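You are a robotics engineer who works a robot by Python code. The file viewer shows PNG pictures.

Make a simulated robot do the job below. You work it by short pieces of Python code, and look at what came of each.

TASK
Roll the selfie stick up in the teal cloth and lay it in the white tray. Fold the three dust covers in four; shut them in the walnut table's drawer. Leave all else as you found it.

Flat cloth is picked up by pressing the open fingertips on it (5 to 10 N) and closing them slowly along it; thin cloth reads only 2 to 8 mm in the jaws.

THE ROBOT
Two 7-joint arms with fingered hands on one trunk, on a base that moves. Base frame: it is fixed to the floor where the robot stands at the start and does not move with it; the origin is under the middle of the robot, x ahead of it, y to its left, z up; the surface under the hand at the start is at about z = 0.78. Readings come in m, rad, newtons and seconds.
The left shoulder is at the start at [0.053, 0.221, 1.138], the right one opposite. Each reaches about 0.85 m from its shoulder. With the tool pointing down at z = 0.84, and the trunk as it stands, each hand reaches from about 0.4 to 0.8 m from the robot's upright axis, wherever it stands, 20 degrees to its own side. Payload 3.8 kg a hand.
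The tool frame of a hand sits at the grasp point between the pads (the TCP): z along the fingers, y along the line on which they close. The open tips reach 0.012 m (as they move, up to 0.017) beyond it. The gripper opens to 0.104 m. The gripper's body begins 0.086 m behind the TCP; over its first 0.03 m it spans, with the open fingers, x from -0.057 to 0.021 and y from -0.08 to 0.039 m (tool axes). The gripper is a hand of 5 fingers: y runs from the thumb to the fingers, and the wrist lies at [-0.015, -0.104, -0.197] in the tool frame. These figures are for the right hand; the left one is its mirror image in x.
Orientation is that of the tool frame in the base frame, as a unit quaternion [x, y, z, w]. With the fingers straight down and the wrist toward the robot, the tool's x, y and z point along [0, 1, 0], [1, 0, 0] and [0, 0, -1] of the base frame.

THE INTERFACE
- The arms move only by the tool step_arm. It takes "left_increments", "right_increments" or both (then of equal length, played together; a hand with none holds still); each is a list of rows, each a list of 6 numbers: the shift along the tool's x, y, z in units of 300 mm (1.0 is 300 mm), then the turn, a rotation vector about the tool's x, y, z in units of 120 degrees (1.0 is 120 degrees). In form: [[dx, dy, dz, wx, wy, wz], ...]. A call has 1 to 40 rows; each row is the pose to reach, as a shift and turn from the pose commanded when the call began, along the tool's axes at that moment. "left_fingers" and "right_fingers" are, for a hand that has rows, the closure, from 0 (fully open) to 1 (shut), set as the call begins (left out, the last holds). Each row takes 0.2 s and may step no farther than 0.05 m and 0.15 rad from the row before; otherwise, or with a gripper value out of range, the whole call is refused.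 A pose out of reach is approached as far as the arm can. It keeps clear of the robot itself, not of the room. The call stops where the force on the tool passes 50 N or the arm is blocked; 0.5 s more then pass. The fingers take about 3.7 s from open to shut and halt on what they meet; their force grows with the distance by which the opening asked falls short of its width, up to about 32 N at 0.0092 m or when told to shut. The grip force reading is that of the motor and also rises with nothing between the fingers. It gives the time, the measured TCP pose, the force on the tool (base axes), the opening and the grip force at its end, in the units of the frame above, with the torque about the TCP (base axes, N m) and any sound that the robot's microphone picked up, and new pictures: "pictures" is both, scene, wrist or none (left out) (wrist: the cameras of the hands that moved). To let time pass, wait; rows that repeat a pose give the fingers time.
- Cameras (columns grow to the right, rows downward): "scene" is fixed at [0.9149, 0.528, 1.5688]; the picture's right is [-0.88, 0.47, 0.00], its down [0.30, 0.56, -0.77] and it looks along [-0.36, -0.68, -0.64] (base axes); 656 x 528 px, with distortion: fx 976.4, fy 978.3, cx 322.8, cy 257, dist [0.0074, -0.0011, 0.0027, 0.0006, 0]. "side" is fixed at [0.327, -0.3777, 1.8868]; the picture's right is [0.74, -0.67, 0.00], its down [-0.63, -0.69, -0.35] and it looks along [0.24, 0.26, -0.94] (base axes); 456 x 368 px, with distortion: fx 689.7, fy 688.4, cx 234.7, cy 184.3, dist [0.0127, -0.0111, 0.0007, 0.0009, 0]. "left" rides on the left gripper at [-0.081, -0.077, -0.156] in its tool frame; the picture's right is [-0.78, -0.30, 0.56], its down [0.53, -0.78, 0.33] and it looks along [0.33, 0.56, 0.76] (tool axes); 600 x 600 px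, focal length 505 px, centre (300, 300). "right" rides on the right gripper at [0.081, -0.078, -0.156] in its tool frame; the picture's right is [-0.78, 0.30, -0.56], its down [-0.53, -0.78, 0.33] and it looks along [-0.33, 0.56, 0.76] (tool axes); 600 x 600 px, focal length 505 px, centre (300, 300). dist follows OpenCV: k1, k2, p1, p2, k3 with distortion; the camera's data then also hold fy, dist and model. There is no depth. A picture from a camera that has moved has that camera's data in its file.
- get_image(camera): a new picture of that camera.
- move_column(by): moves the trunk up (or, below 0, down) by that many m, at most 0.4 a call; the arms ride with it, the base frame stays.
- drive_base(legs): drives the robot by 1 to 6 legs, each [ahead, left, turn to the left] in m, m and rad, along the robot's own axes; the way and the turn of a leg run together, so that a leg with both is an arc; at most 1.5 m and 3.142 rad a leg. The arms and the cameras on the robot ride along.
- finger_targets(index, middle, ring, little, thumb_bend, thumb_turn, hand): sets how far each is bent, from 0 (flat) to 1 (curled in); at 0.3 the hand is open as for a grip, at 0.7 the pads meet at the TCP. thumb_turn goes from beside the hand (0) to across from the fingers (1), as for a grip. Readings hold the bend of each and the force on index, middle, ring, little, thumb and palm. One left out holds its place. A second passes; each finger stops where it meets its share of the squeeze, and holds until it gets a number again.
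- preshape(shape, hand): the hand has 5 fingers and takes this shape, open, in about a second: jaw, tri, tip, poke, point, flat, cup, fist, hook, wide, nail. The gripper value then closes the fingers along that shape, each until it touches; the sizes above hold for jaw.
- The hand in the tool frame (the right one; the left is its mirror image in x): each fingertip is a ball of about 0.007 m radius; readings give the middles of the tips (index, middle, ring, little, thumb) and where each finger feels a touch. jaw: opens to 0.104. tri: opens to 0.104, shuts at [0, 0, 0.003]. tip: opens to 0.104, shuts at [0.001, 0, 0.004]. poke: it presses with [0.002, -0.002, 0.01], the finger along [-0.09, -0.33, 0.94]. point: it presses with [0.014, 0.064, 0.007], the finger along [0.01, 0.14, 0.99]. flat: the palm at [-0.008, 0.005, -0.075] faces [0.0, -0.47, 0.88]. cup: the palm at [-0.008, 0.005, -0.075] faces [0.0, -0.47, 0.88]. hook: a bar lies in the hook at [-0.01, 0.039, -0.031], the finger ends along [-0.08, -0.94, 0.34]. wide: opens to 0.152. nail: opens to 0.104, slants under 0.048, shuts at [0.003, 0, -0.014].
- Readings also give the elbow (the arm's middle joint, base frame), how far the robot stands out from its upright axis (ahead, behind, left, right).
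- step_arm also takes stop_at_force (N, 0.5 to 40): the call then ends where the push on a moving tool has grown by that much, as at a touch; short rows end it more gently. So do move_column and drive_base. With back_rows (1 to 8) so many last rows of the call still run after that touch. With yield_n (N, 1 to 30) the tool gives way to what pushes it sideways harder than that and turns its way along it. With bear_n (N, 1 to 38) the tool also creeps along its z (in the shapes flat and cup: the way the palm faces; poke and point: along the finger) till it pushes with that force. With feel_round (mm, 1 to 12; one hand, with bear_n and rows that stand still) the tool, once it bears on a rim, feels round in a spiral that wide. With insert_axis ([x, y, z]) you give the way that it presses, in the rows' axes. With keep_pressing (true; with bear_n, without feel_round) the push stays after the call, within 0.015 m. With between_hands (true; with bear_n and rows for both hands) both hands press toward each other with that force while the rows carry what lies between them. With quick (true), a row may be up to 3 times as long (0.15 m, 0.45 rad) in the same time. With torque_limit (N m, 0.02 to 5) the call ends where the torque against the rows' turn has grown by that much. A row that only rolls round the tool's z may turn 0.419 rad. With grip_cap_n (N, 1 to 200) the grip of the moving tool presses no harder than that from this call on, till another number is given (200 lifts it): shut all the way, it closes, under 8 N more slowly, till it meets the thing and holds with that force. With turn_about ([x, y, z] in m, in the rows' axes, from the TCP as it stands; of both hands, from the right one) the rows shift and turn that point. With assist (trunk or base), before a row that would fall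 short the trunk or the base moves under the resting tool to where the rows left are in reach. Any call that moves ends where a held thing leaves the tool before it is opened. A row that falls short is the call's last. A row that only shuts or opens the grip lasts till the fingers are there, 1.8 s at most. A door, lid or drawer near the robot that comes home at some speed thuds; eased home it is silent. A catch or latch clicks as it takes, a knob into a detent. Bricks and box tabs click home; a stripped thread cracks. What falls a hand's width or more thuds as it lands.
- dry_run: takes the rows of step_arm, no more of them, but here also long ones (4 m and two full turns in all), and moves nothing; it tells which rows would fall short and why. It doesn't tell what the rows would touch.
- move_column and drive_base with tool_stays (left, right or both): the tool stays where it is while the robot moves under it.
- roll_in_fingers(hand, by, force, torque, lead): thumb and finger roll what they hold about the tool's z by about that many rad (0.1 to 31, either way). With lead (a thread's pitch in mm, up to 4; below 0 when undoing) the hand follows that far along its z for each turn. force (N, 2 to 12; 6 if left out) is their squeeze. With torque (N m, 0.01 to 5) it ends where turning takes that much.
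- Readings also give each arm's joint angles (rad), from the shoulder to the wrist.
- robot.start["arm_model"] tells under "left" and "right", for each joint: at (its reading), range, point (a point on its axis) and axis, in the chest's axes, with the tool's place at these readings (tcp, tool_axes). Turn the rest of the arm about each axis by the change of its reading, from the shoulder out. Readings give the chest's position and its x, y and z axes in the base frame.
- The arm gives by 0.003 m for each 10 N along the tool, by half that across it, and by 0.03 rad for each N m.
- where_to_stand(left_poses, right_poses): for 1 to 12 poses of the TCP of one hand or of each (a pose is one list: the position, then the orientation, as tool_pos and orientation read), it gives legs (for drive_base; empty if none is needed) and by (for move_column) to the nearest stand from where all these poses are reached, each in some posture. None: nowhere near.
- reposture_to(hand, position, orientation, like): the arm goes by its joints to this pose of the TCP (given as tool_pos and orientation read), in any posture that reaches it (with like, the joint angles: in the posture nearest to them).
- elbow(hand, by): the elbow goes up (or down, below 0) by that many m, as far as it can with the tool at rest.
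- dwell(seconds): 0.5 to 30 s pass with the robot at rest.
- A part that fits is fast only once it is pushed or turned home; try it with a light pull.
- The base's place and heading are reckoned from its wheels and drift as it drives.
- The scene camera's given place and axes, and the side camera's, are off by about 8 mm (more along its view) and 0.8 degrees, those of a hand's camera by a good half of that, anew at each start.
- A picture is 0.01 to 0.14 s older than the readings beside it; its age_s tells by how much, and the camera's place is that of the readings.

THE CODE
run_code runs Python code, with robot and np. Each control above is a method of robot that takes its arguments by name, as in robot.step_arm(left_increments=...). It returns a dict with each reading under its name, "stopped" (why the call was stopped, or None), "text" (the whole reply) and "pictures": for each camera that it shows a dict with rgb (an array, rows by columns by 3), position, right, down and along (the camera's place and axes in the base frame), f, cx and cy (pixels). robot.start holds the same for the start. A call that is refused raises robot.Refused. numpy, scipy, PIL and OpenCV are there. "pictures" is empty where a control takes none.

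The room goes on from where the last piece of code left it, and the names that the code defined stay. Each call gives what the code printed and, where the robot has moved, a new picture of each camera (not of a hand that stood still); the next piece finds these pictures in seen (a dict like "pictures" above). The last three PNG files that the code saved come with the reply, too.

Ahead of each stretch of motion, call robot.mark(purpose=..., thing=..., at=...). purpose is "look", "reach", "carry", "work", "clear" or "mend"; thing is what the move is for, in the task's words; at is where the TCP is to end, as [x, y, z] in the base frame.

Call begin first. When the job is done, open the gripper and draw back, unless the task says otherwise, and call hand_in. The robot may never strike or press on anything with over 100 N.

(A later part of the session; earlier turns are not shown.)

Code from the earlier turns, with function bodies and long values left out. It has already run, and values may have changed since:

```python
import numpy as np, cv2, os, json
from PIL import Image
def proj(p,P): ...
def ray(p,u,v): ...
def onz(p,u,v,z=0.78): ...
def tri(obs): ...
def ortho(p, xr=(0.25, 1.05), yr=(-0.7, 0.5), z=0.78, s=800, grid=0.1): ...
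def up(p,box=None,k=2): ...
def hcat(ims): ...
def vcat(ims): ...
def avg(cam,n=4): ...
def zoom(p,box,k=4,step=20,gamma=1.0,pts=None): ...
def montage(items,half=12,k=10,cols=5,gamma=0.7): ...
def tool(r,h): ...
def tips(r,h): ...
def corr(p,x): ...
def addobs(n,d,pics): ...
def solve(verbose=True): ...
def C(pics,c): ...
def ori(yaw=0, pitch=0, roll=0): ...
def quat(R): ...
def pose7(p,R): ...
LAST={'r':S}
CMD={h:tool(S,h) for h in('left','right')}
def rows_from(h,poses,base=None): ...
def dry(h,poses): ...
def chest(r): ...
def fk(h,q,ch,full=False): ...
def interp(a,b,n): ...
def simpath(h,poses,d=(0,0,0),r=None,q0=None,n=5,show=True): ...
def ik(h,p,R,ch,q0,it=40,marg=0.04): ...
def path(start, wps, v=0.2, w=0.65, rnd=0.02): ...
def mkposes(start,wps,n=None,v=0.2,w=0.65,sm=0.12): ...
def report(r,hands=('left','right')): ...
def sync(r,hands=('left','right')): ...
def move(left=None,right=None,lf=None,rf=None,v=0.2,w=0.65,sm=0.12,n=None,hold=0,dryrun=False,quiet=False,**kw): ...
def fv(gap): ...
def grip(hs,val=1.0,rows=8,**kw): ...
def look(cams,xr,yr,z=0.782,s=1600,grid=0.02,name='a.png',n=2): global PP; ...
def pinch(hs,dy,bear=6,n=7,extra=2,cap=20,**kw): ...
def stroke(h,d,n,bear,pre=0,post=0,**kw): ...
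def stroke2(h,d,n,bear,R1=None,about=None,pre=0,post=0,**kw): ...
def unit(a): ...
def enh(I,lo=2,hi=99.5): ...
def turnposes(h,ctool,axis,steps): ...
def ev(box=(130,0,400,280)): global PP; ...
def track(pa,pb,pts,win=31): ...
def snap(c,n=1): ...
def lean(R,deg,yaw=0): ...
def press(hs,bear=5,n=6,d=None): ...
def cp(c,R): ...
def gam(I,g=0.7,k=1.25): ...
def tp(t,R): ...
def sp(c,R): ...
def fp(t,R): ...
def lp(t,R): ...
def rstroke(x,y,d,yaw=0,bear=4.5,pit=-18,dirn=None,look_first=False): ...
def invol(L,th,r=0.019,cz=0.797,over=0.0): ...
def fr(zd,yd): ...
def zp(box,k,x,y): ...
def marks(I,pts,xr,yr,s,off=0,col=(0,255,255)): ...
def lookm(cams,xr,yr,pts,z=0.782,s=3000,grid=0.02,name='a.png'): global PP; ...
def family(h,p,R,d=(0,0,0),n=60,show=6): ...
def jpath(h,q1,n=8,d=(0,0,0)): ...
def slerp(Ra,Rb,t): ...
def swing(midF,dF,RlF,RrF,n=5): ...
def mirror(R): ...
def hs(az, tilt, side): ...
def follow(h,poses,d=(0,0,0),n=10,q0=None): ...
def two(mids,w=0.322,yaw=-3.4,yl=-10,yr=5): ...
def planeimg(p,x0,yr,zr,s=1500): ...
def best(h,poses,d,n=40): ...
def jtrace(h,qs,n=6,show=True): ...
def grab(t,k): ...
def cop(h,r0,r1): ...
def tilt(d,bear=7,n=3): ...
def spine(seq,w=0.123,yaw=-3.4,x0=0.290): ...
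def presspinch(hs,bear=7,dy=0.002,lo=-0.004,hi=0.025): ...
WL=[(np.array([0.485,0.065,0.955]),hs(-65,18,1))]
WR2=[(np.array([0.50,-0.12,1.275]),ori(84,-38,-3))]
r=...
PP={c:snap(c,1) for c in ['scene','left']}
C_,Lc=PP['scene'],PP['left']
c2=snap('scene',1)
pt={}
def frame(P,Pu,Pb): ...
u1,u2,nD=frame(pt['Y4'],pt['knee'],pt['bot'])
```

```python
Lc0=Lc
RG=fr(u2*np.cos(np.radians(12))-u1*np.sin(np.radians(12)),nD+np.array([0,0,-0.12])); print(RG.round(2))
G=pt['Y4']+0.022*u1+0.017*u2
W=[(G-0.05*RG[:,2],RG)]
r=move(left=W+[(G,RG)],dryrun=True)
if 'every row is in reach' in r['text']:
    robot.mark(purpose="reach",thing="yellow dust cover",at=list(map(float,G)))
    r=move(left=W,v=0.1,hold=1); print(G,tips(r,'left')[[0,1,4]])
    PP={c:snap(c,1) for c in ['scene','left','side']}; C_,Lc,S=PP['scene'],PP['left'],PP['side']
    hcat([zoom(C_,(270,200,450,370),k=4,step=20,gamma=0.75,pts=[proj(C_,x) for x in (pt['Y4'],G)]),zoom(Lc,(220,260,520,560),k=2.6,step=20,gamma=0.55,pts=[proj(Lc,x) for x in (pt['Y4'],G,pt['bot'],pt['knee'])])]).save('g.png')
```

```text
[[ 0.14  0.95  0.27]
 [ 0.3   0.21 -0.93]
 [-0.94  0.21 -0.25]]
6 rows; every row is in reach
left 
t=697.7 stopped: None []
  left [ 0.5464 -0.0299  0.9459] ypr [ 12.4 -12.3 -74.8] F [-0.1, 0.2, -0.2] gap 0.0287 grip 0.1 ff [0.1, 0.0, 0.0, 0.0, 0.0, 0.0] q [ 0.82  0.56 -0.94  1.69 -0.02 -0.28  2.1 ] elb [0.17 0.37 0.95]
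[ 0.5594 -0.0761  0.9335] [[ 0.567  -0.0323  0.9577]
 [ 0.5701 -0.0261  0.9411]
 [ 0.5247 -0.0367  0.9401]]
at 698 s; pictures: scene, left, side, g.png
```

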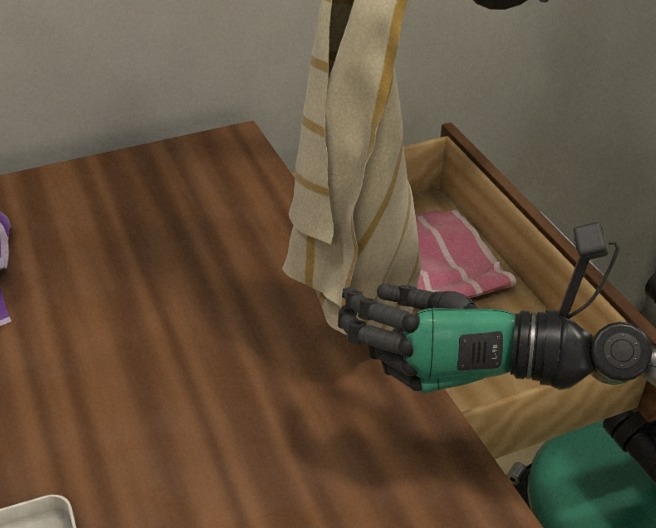

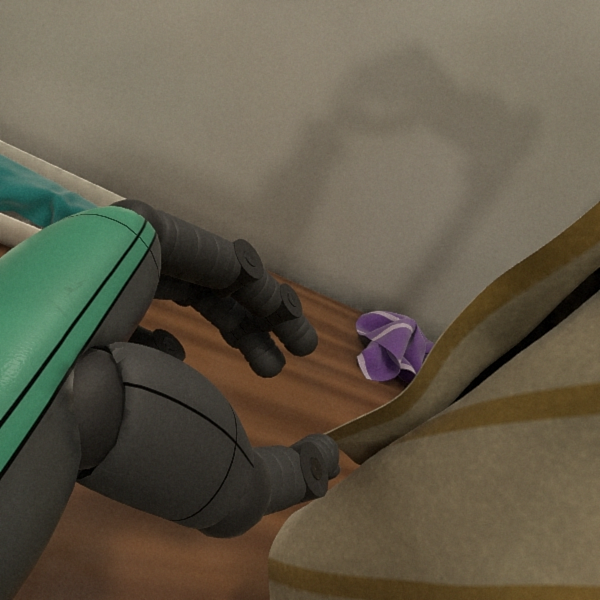

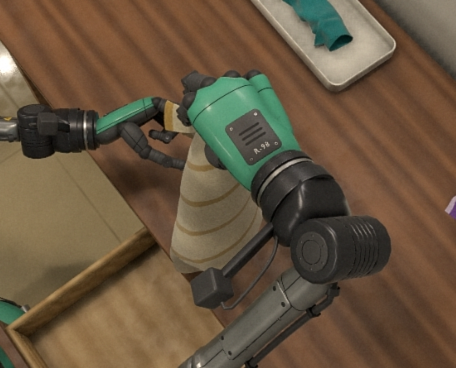

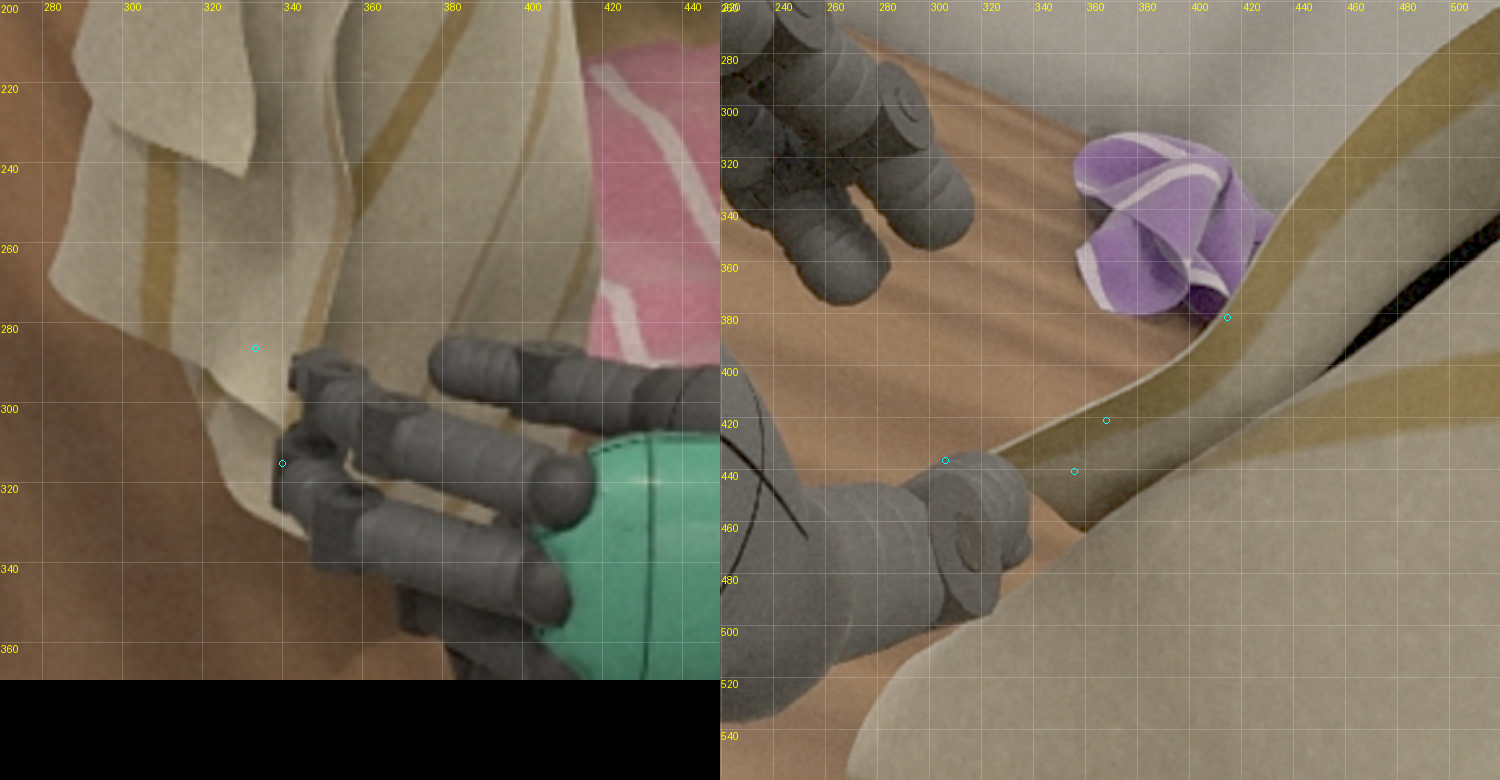

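```python
r=move(left=[(G+0.001*RG[:,1],RG)],v=0.06,quiet=True)
im1=hcat([gam(Image.fromarray(snap('left')['rgb'])),Image.fromarray(snap('scene')['rgb'])])
r=grip(['left'],1.0,rows=5,grip_cap_n=20)
print(tips(r,'left')[[0,1,4]], np.linalg.norm(CMD['left'][0]-CMD['right'][0]))
im1.save('g.png')
```

```text
t=702.6 stopped: None []
  left [ 0.5603 -0.0763  0.9338] ypr [ 12.5 -12.3 -74.8] F [0.0, 0.1, 0.6] gap 0.0 grip 20.2 ff [0.0, 0.0, 0.0, 0.1, 0.1, 0.0] q [ 0.83  0.39 -0.94  1.54 -0.07 -0.28  2.06] elb [0.18 0.33 0.93]
[[ 0.5633 -0.0821  0.9406]
 [ 0.5639 -0.0765  0.9244]
 [ 0.5561 -0.0793  0.9318]] 0.3493589940616933
at 703 s; pictures: scene, left, side, g.png
```

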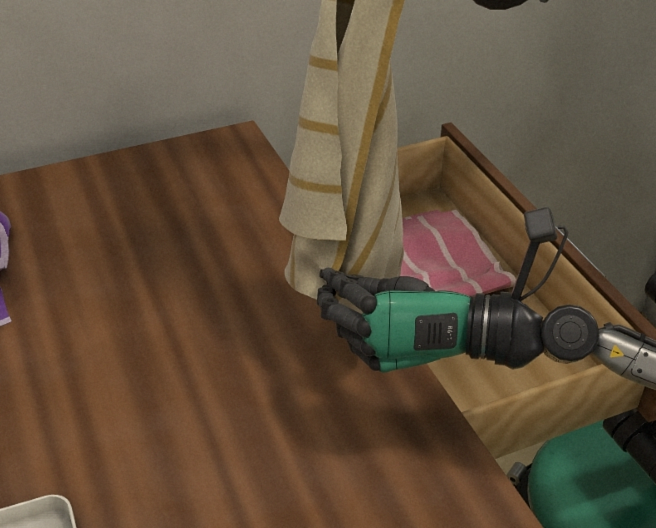

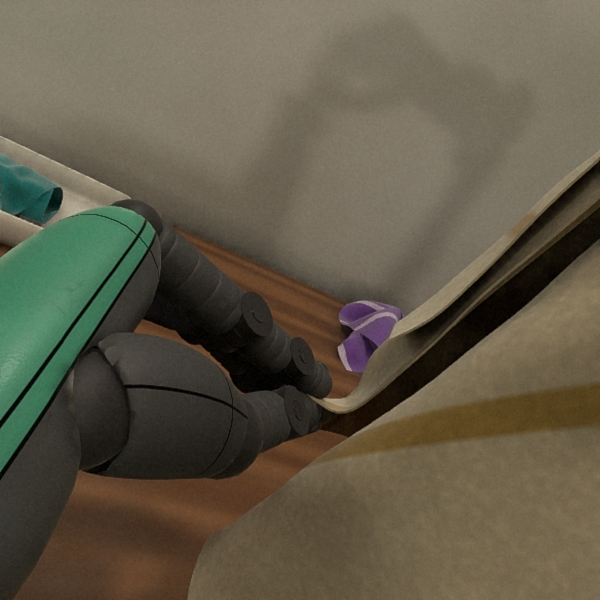

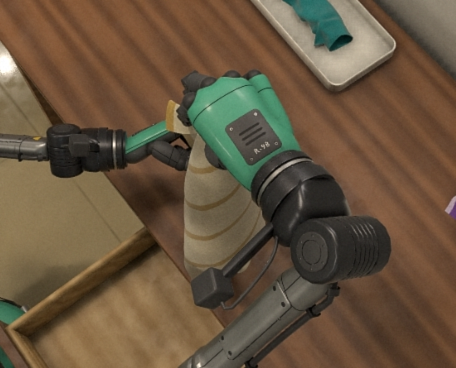

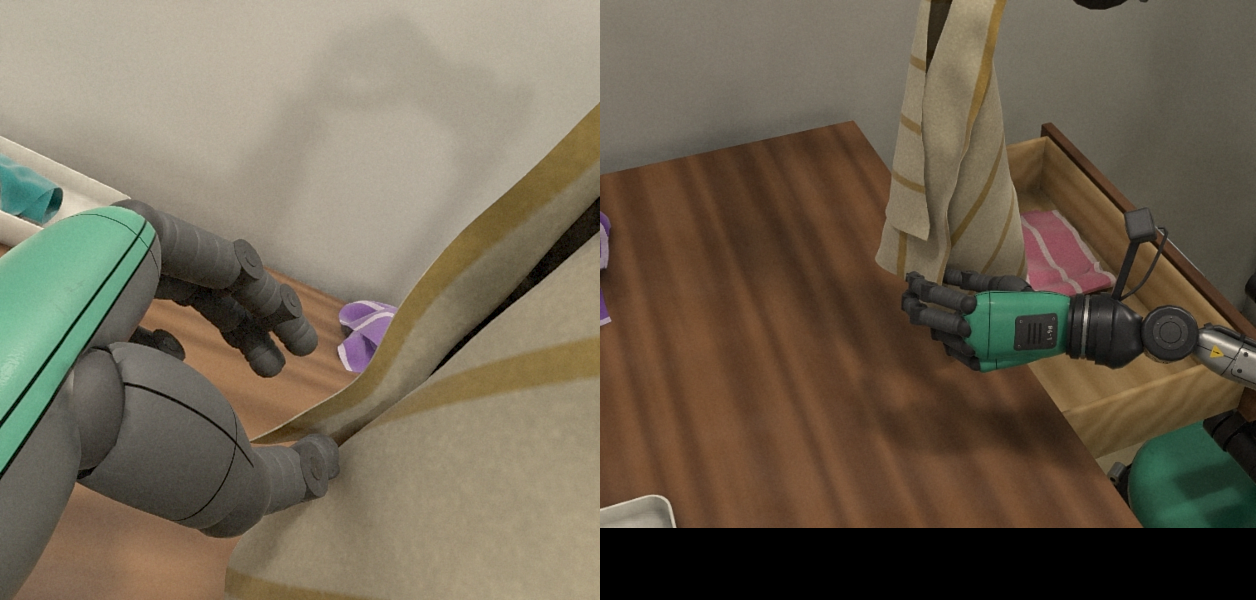

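```python
WL,WR2=swing((0.52,0.0,1.165),(0.015,0.335,0),ori(-12,-40),lean(ori(65,-12),-22),n=6)
r=move(left=WL,right=WR2,dryrun=True)
print(follow('left',WL,n=3)[:3],follow('right',WR2,n=3)[:3])
if 'every row is in reach' in r['text']:
    robot.mark(purpose="work",thing="yellow dust cover",at=list(map(float,WL[-1][0])))
    r=move(left=WL,right=WR2,v=0.14,w=0.55,hold=2)
```

```text
12 rows; every row is in reach
left 
(array([ 1.5545,  1.067 , -1.0366,  2.1239,  0.6571, -1.0598,  0.981 ]), np.float64(5.741477142636559e-06), np.float64(0.3893654455475346)) (array([ 1.4329,  0.8528, -0.654 ,  1.6024,  1.6817, -1.2455, -0.6897]), np.float64(8.547373966786797e-05), np.float64(0.7616102090071561))
t=707.9 stopped: None []
  left [0.5277 0.1669 1.1653] ypr [-12.  -40.1   0.1] F [0.4, -2.8, -0.5] gap 0.0 grip 20.0 ff [0.0, 0.0, 0.1, 0.0, 0.0, 0.1] q [ 1.72  1.1  -1.22  2.12  0.67 -1.01  1.05] elb [0.16 0.49 1.15]
  right [ 0.514  -0.1673  1.1592] ypr [ 71.1 -20.4 -21.1] F [0.9, 2.7, -0.6] gap 0.0 grip 19.9 ff [0.0, 0.0, 0.0, 0.0, 0.0, 0.0] q [ 1.23  0.53 -0.21  1.6   1.33 -1.56 -0.72] elb [ 0.21 -0.35  1.04]
at 708 s; pictures: scene, right, left, side
```

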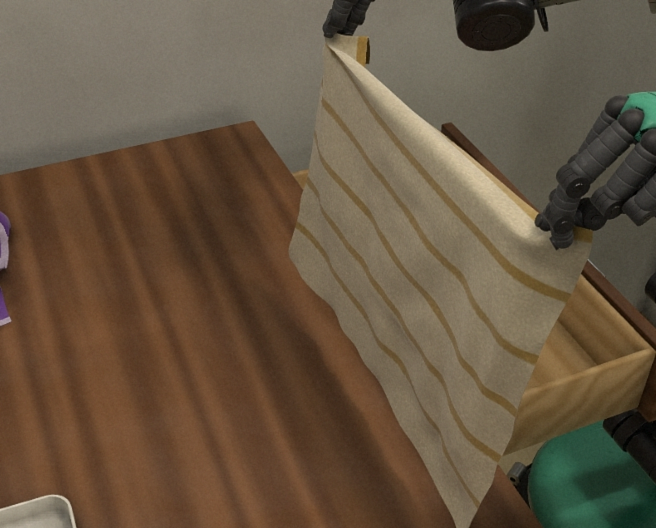

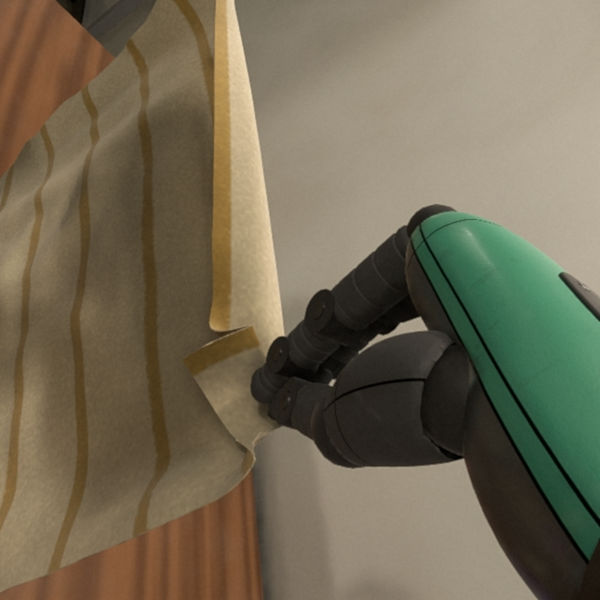

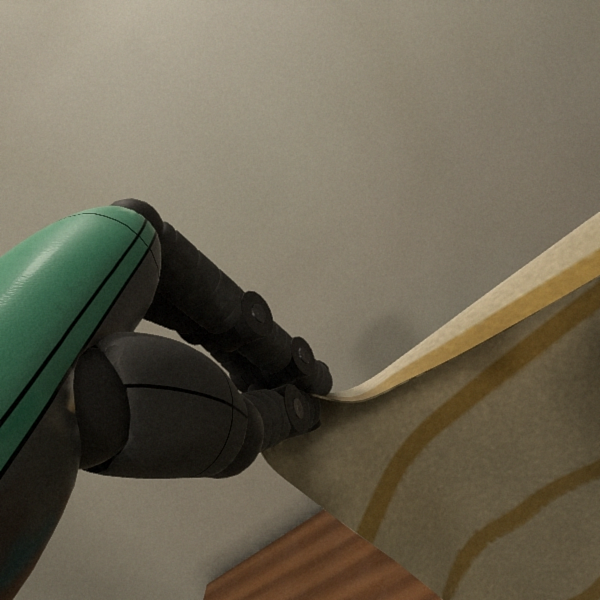

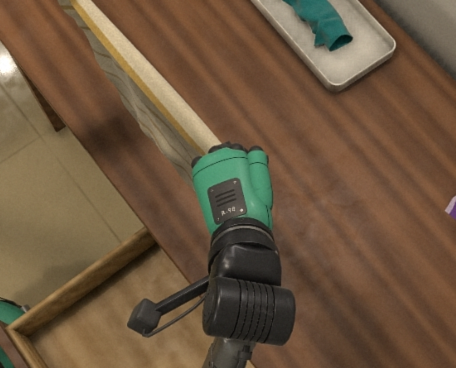

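```python
C_=snap('scene',2)
def onx(p,u,v,x):
    d=ray(p,u,v);o=np.array(p['position']); return o+d*(x-o[0])/d[0]
zoom(C_,(270,0,656,528),k=2,step=40,gamma=0.8).save('g.png')
r=robot.drive_base(legs=[[0.0,0.172,0.04]]); LAST['r']=r; sync(r); report(r); print(r['robot x, y, heading'])
```

```text
t=712.3 stopped: None []
  left [0.5239 0.3633 1.1652] ypr [ -9.6 -40.1  -0. ] F [0.1, -2.4, -0.6] gap 0.0 grip 20.0 ff [0.1, 0.0, 0.1, 0.0, 0.1, 0.0] q [ 1.72  1.1  -1.22  2.12  0.67 -1.01  1.05] elb [0.14 0.67 1.15]
  right [0.5247 0.0289 1.1592] ypr [ 73.5 -20.4 -20.9] F [0.7, 1.4, -0.5] gap 0.0 grip 19.8 ff [0.0, 0.0, 0.0, 0.1, 0.0, 0.0] q [ 1.23  0.53 -0.21  1.6   1.33 -1.56 -0.72] elb [ 0.23 -0.16  1.04]
[-0.0644, 0.202, 0.008]
at 713 s; pictures: scene, right, left, side, g.png
```

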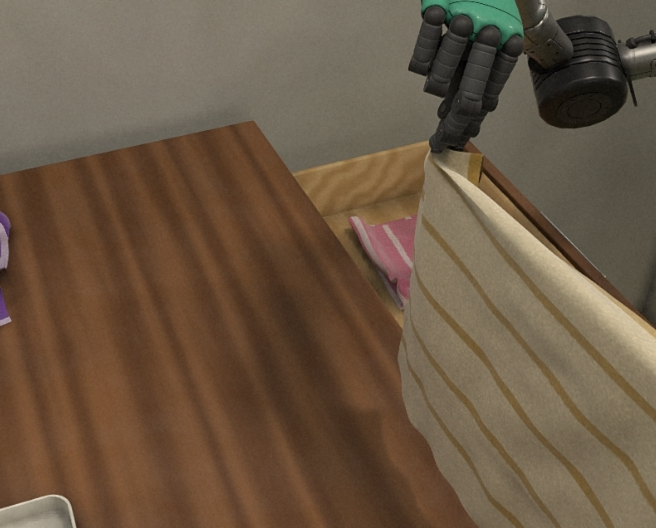

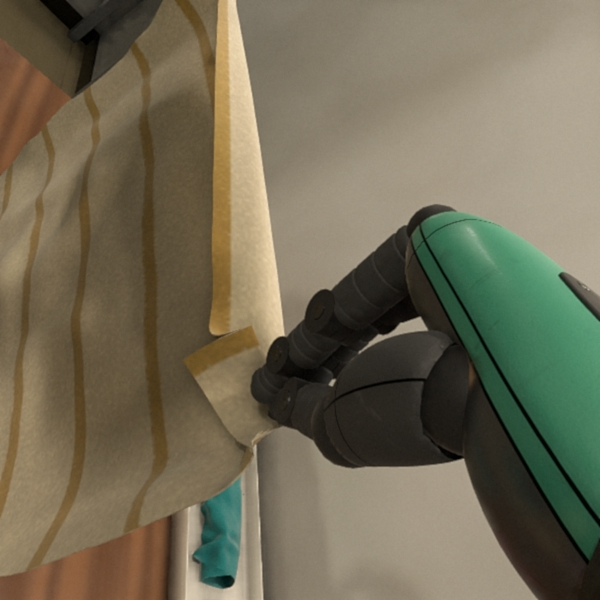

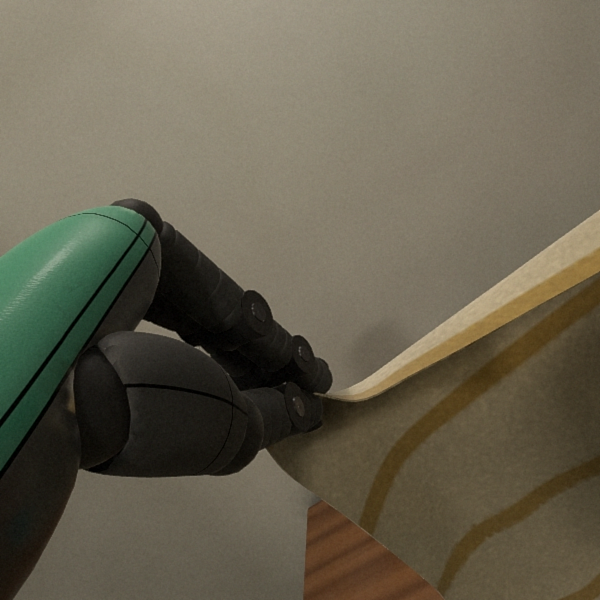

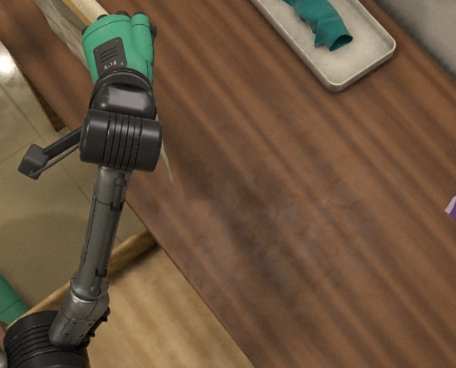

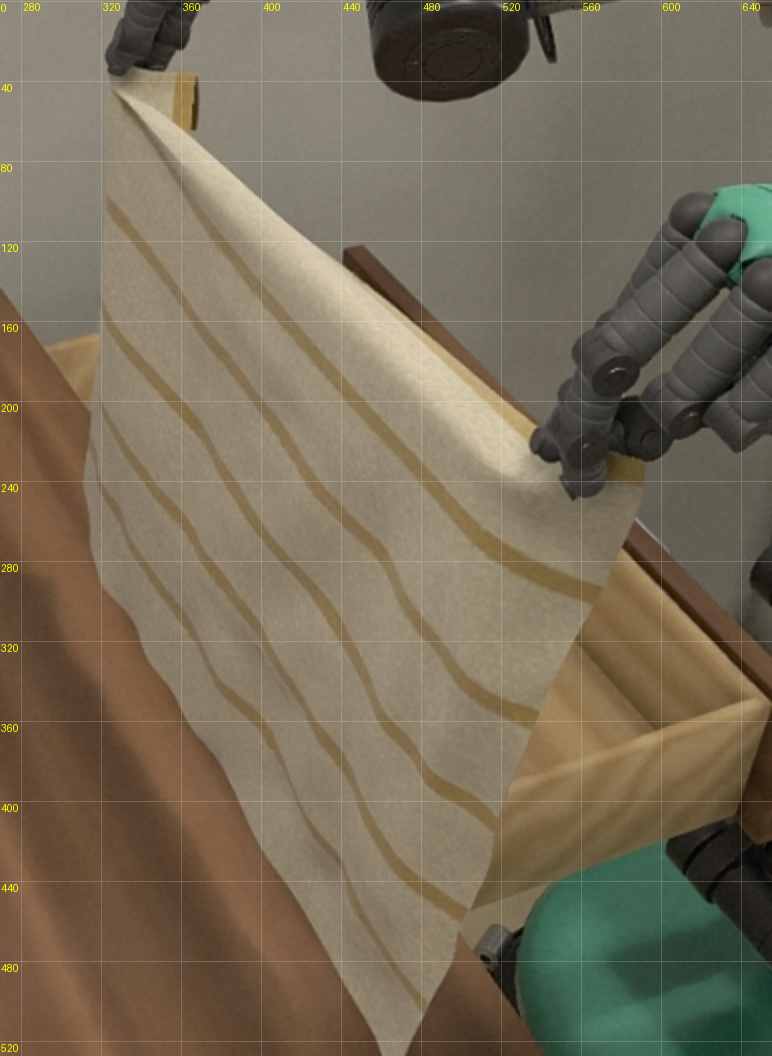

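```python
RRy=lean(ori(58,-14),-28)
WL=[(np.array([0.492,0.363,1.14]),ori(-10,-40)),(np.array([0.522,0.363,1.11]),ori(-10,-38)),(np.array([0.627,0.363,1.03]),ori(-10,-37)),(np.array([0.73,0.363,0.935]),ori(-10,-37))]
WR2=[(np.array([0.475,0.034,1.112]),RRy),(np.array([0.503,0.034,1.083]),RRy),(np.array([0.600,0.034,1.008]),RRy),(np.array([0.697,0.034,0.917]),RRy)]
print([np.linalg.norm(a[0]-b[0]).round(3) for a,b in zip(WL,WR2)])
r=move(left=WL,right=WR2,dryrun=True)
if 'every row is in reach' in r['text']:
    robot.mark(purpose="work",thing="yellow dust cover",at=[0.73,0.363,0.935])
    r=move(left=WL,right=WR2,v=0.13)
    look(['side','scene'],(0.42,0.82),(-0.06,0.46),z=0.783,s=1400,grid=0.05,name='g.png')
```

```text
[np.float64(0.331), np.float64(0.331), np.float64(0.331), np.float64(0.331)]
12 rows; every row is in reach
left 
t=717.4 stopped: None []
  left [0.7301 0.3631 0.9346] ypr [-10.  -37.    0.2] F [0.2, -1.2, 0.3] gap 0.0 grip 20.4 ff [0.0, 0.0, 0.0, 0.0, 0.0, 0.0] q [ 1.42  0.56 -1.37  1.1   0.3  -0.4   1.09] elb [0.24 0.55 1.06]
  right [0.6973 0.0346 0.9177] ypr [ 67.5 -27.  -26.6] F [0.9, 0.8, -0.1] gap 0.0 grip 20.0 ff [0.0, 0.2, 0.1, 0.1, 0.1, 0.0] q [ 1.09  0.27 -0.24  0.86  1.29 -0.95 -1.44] elb [ 0.23 -0.09  0.99]
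at 717 s; pictures: scene, right, left, side, g.png
```

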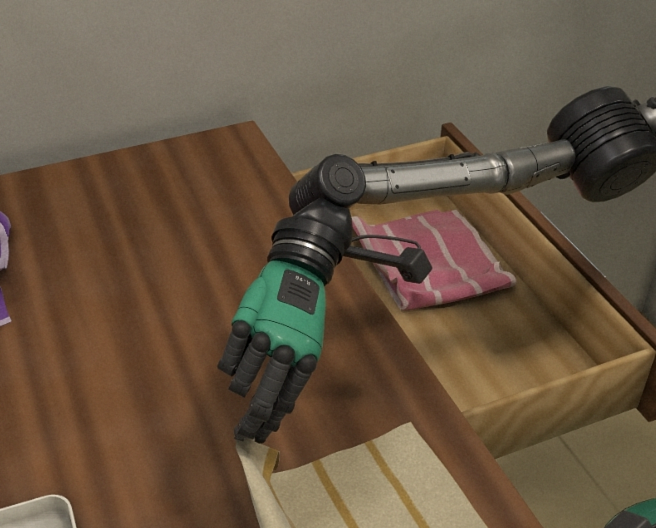

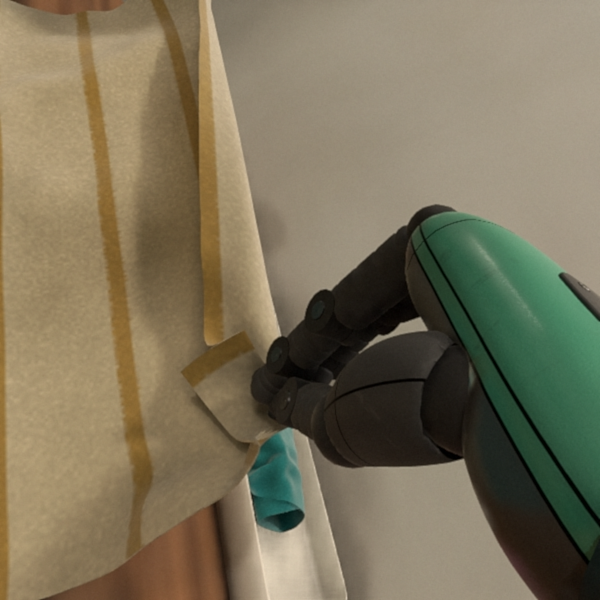

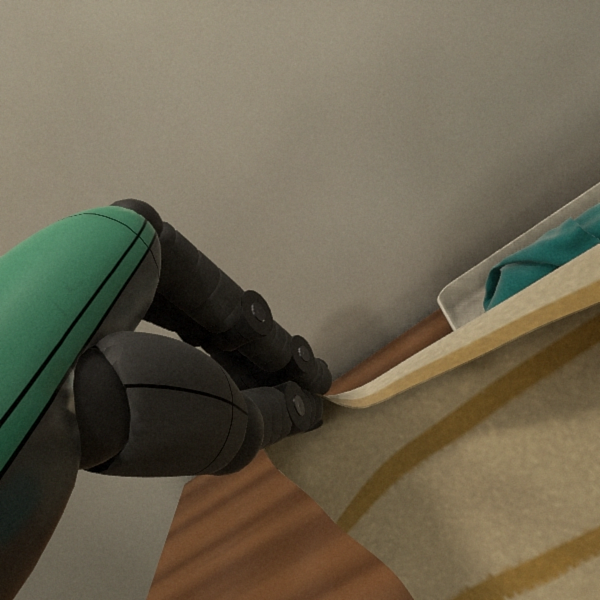

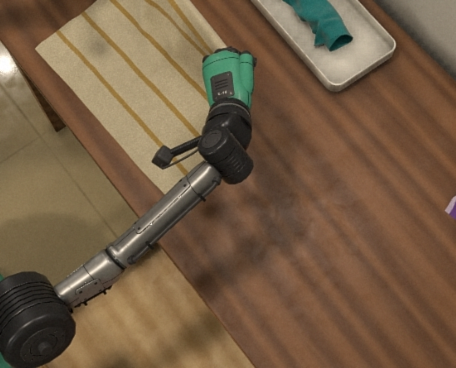

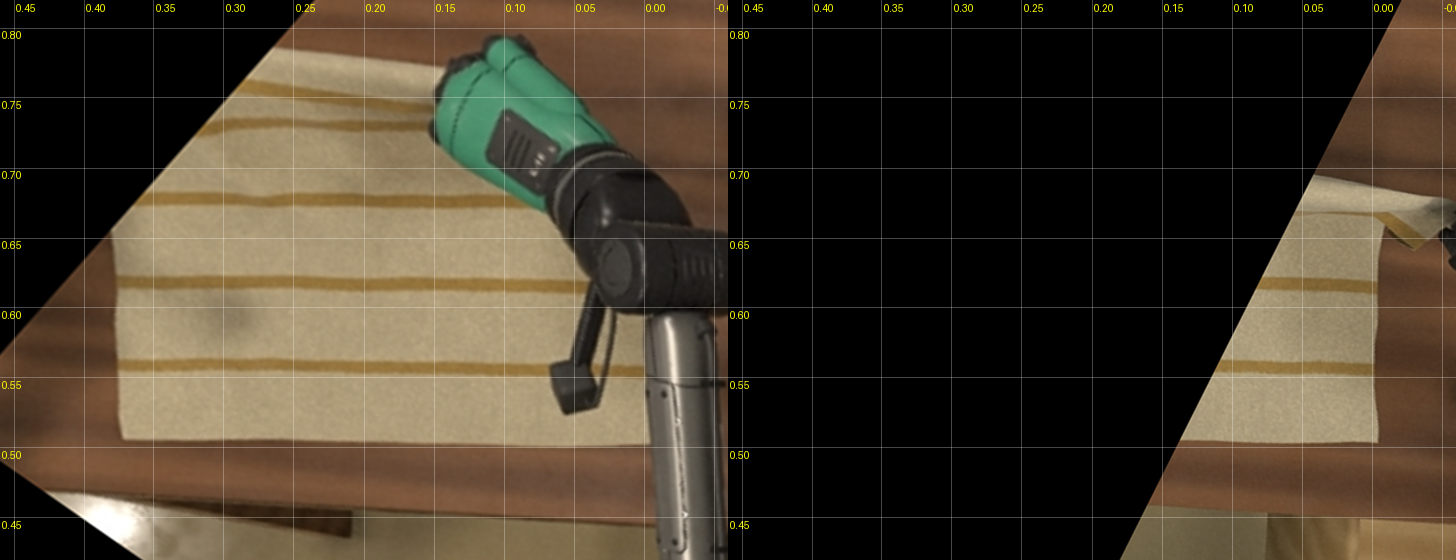

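```python
WL=[(np.array([0.657,0.362,0.932]),ori(-10,-38)),(np.array([0.58,0.361,0.872]),ori(-10,-38)),(np.array([0.548,0.361,0.825]),ori(-10,-38),0.08)]
WR2=[(np.array([0.655,0.032,0.908]),RRy),(np.array([0.595,0.032,0.862]),RRy),(np.array([0.572,0.032,0.827]),lean(ori(62,-10),-25),0.08)]
r=move(left=WL,right=WR2,dryrun=True)
if 'every row is in reach' in r['text']:
    robot.mark(purpose="work",thing="yellow dust cover",at=[0.532,0.361,0.80])
    r=move(left=WL,right=WR2,v=0.13)
    look(['side','scene'],(0.44,0.74),(-0.06,0.44),z=0.785,s=1400,grid=0.02,name='g.png')
```

```text
10 rows; every row is in reach
left 
t=720.5 stopped: None []
  left [0.5482 0.361  0.8248] ypr [ -9.7 -38.   -0.3] F [0.6, -1.4, 0.2] gap 0.0 grip 19.8 ff [0.1, 0.0, 0.0, 0.0, 0.0, 0.0] q [ 0.89  0.93 -1.23  1.83 -0.39 -0.68  1.58] elb [0.12 0.64 1.  ]
  right [0.5726 0.0317 0.8273] ypr [ 68.5 -20.8 -23.6] F [0.6, 0.9, -0.3] gap 0.0 grip 19.7 ff [0.0, 0.0, 0.1, 0.0, 0.0, 0.1] q [ 0.6   0.44 -0.24  1.46  1.21 -0.97 -1.23] elb [ 0.13 -0.14  0.91]
at 720 s; pictures: scene, right, left, side, g.png
```

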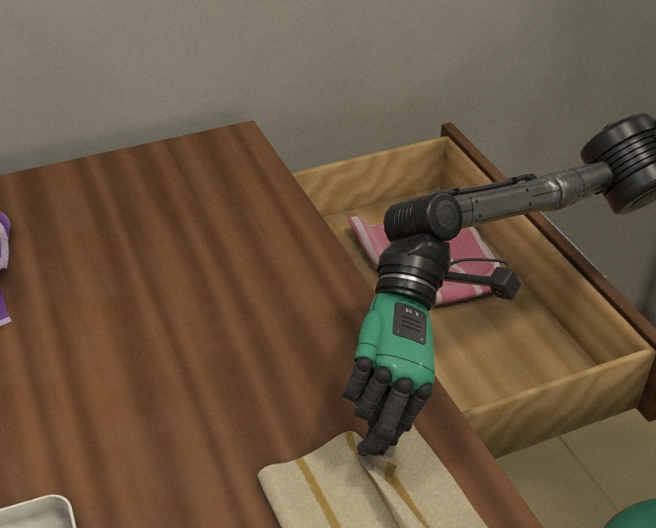

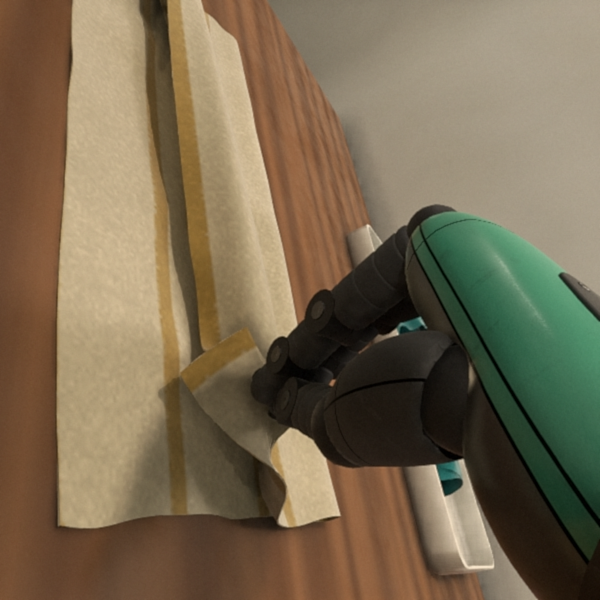

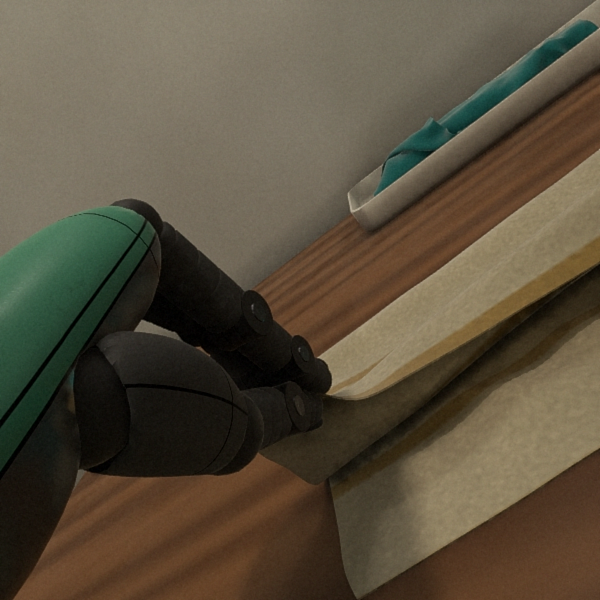

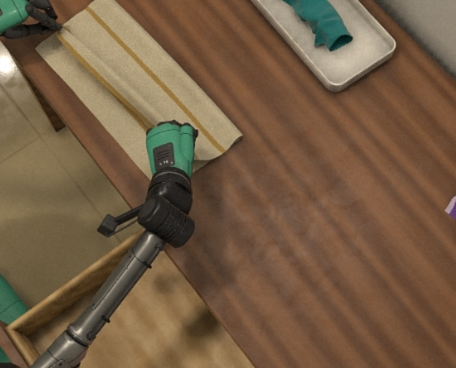

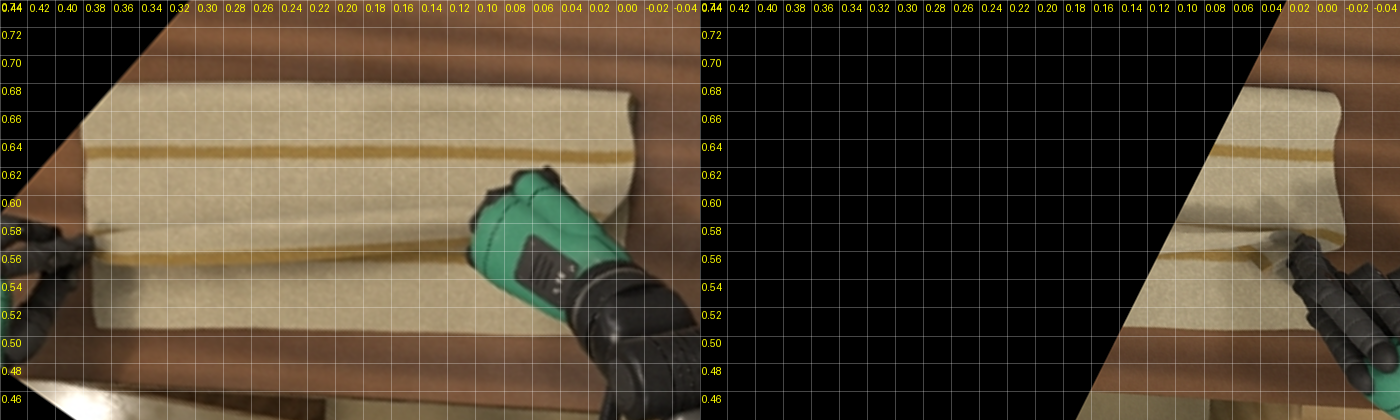

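```python
look(['scene','side'],(0.44,0.76),(-0.08,0.46),z=0.785,s=1500,name='a.png')
pl=snap('left'); pr=snap('right')
hcat([Image.fromarray(pl['rgb']),Image.fromarray(pr['rgb'])]).save('b.png')
ps=snap('scene',2); pd=snap('side',2)
hcat([Image.fromarray(ps['rgb']),Image.fromarray(pd['rgb'])]).save('c.png')
```

```text
at 720 s; pictures: a.png, b.png, c.png
```

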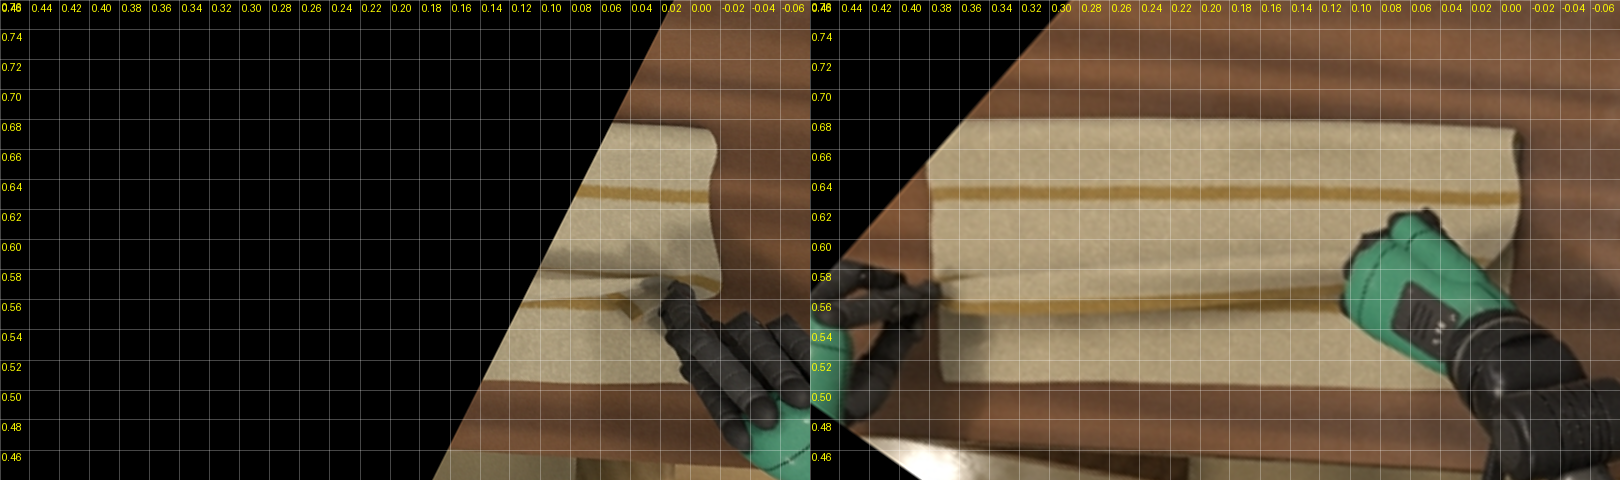

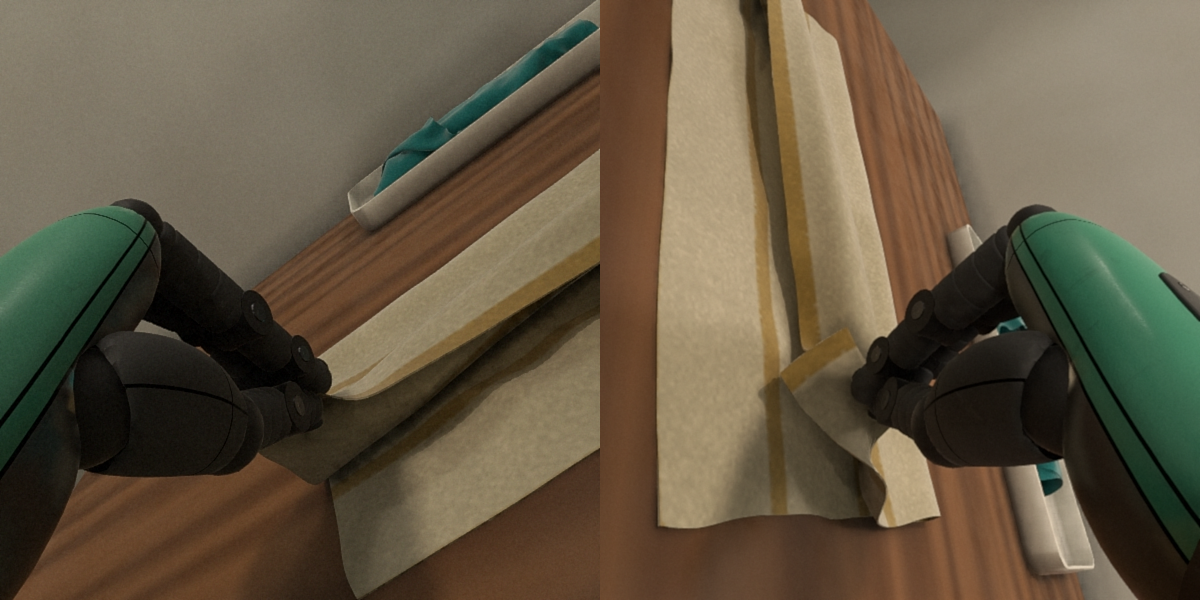

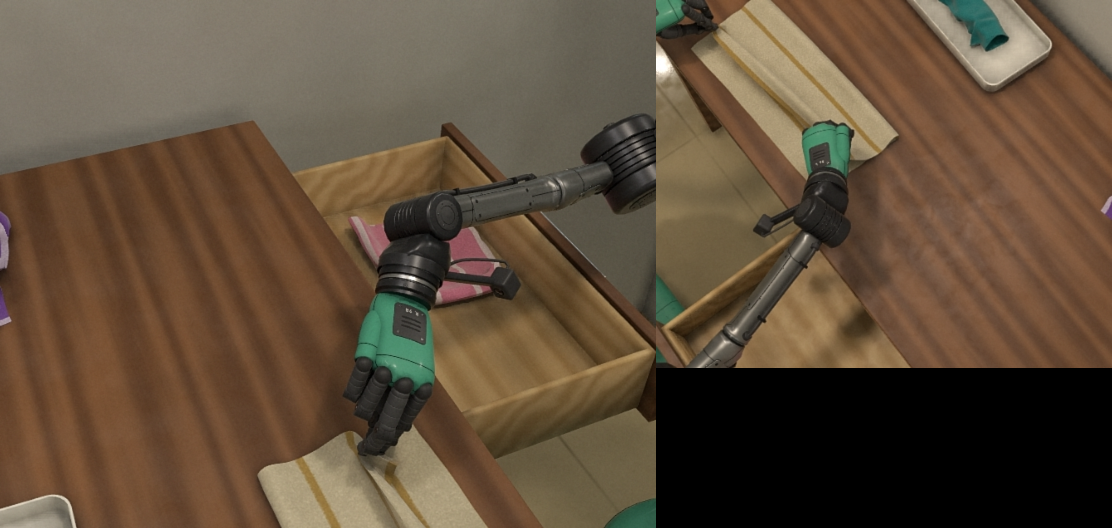

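```python
robot.mark(purpose='work',thing='yellow dust cover (first fold)',at=[0.528,0.361,0.799])
RL=CMD['left'][1]; RR=CMD['right'][1]
r=move(left=[(np.array([0.528,0.361,0.799]),RL)],right=[(np.array([0.552,0.030,0.803]),RR)],v=0.05,n=4)
look(['scene','side'],(0.44,0.76),(-0.08,0.46),z=0.785,s=1500,name='a.png')
pl=snap('left'); pr=snap('right')
hcat([Image.fromarray(pl['rgb']),Image.fromarray(pr['rgb'])]).save('b.png')
```

```text
t=722.1 stopped: None []
  left [0.5282 0.3612 0.7989] ypr [ -9.7 -38.   -0.3] F [0.6, -1.8, 0.2] gap 0.0 grip 19.8 ff [0.0, 0.0, 0.0, 0.0, 0.0, 0.0] q [ 0.8   0.93 -1.22  1.83 -0.51 -0.68  1.66] elb [0.11 0.64 0.99]
  right [0.5521 0.0301 0.803 ] ypr [ 68.5 -20.9 -23.6] F [0.7, 1.7, -0.4] gap 0.0 grip 20.4 ff [0.1, 0.1, 0.1, 0.0, 0.0, 0.1] q [ 0.51  0.45 -0.22  1.52  1.23 -0.93 -1.26] elb [ 0.11 -0.14  0.9 ]
at 722 s; pictures: scene, right, left, side, a.png, b.png
```

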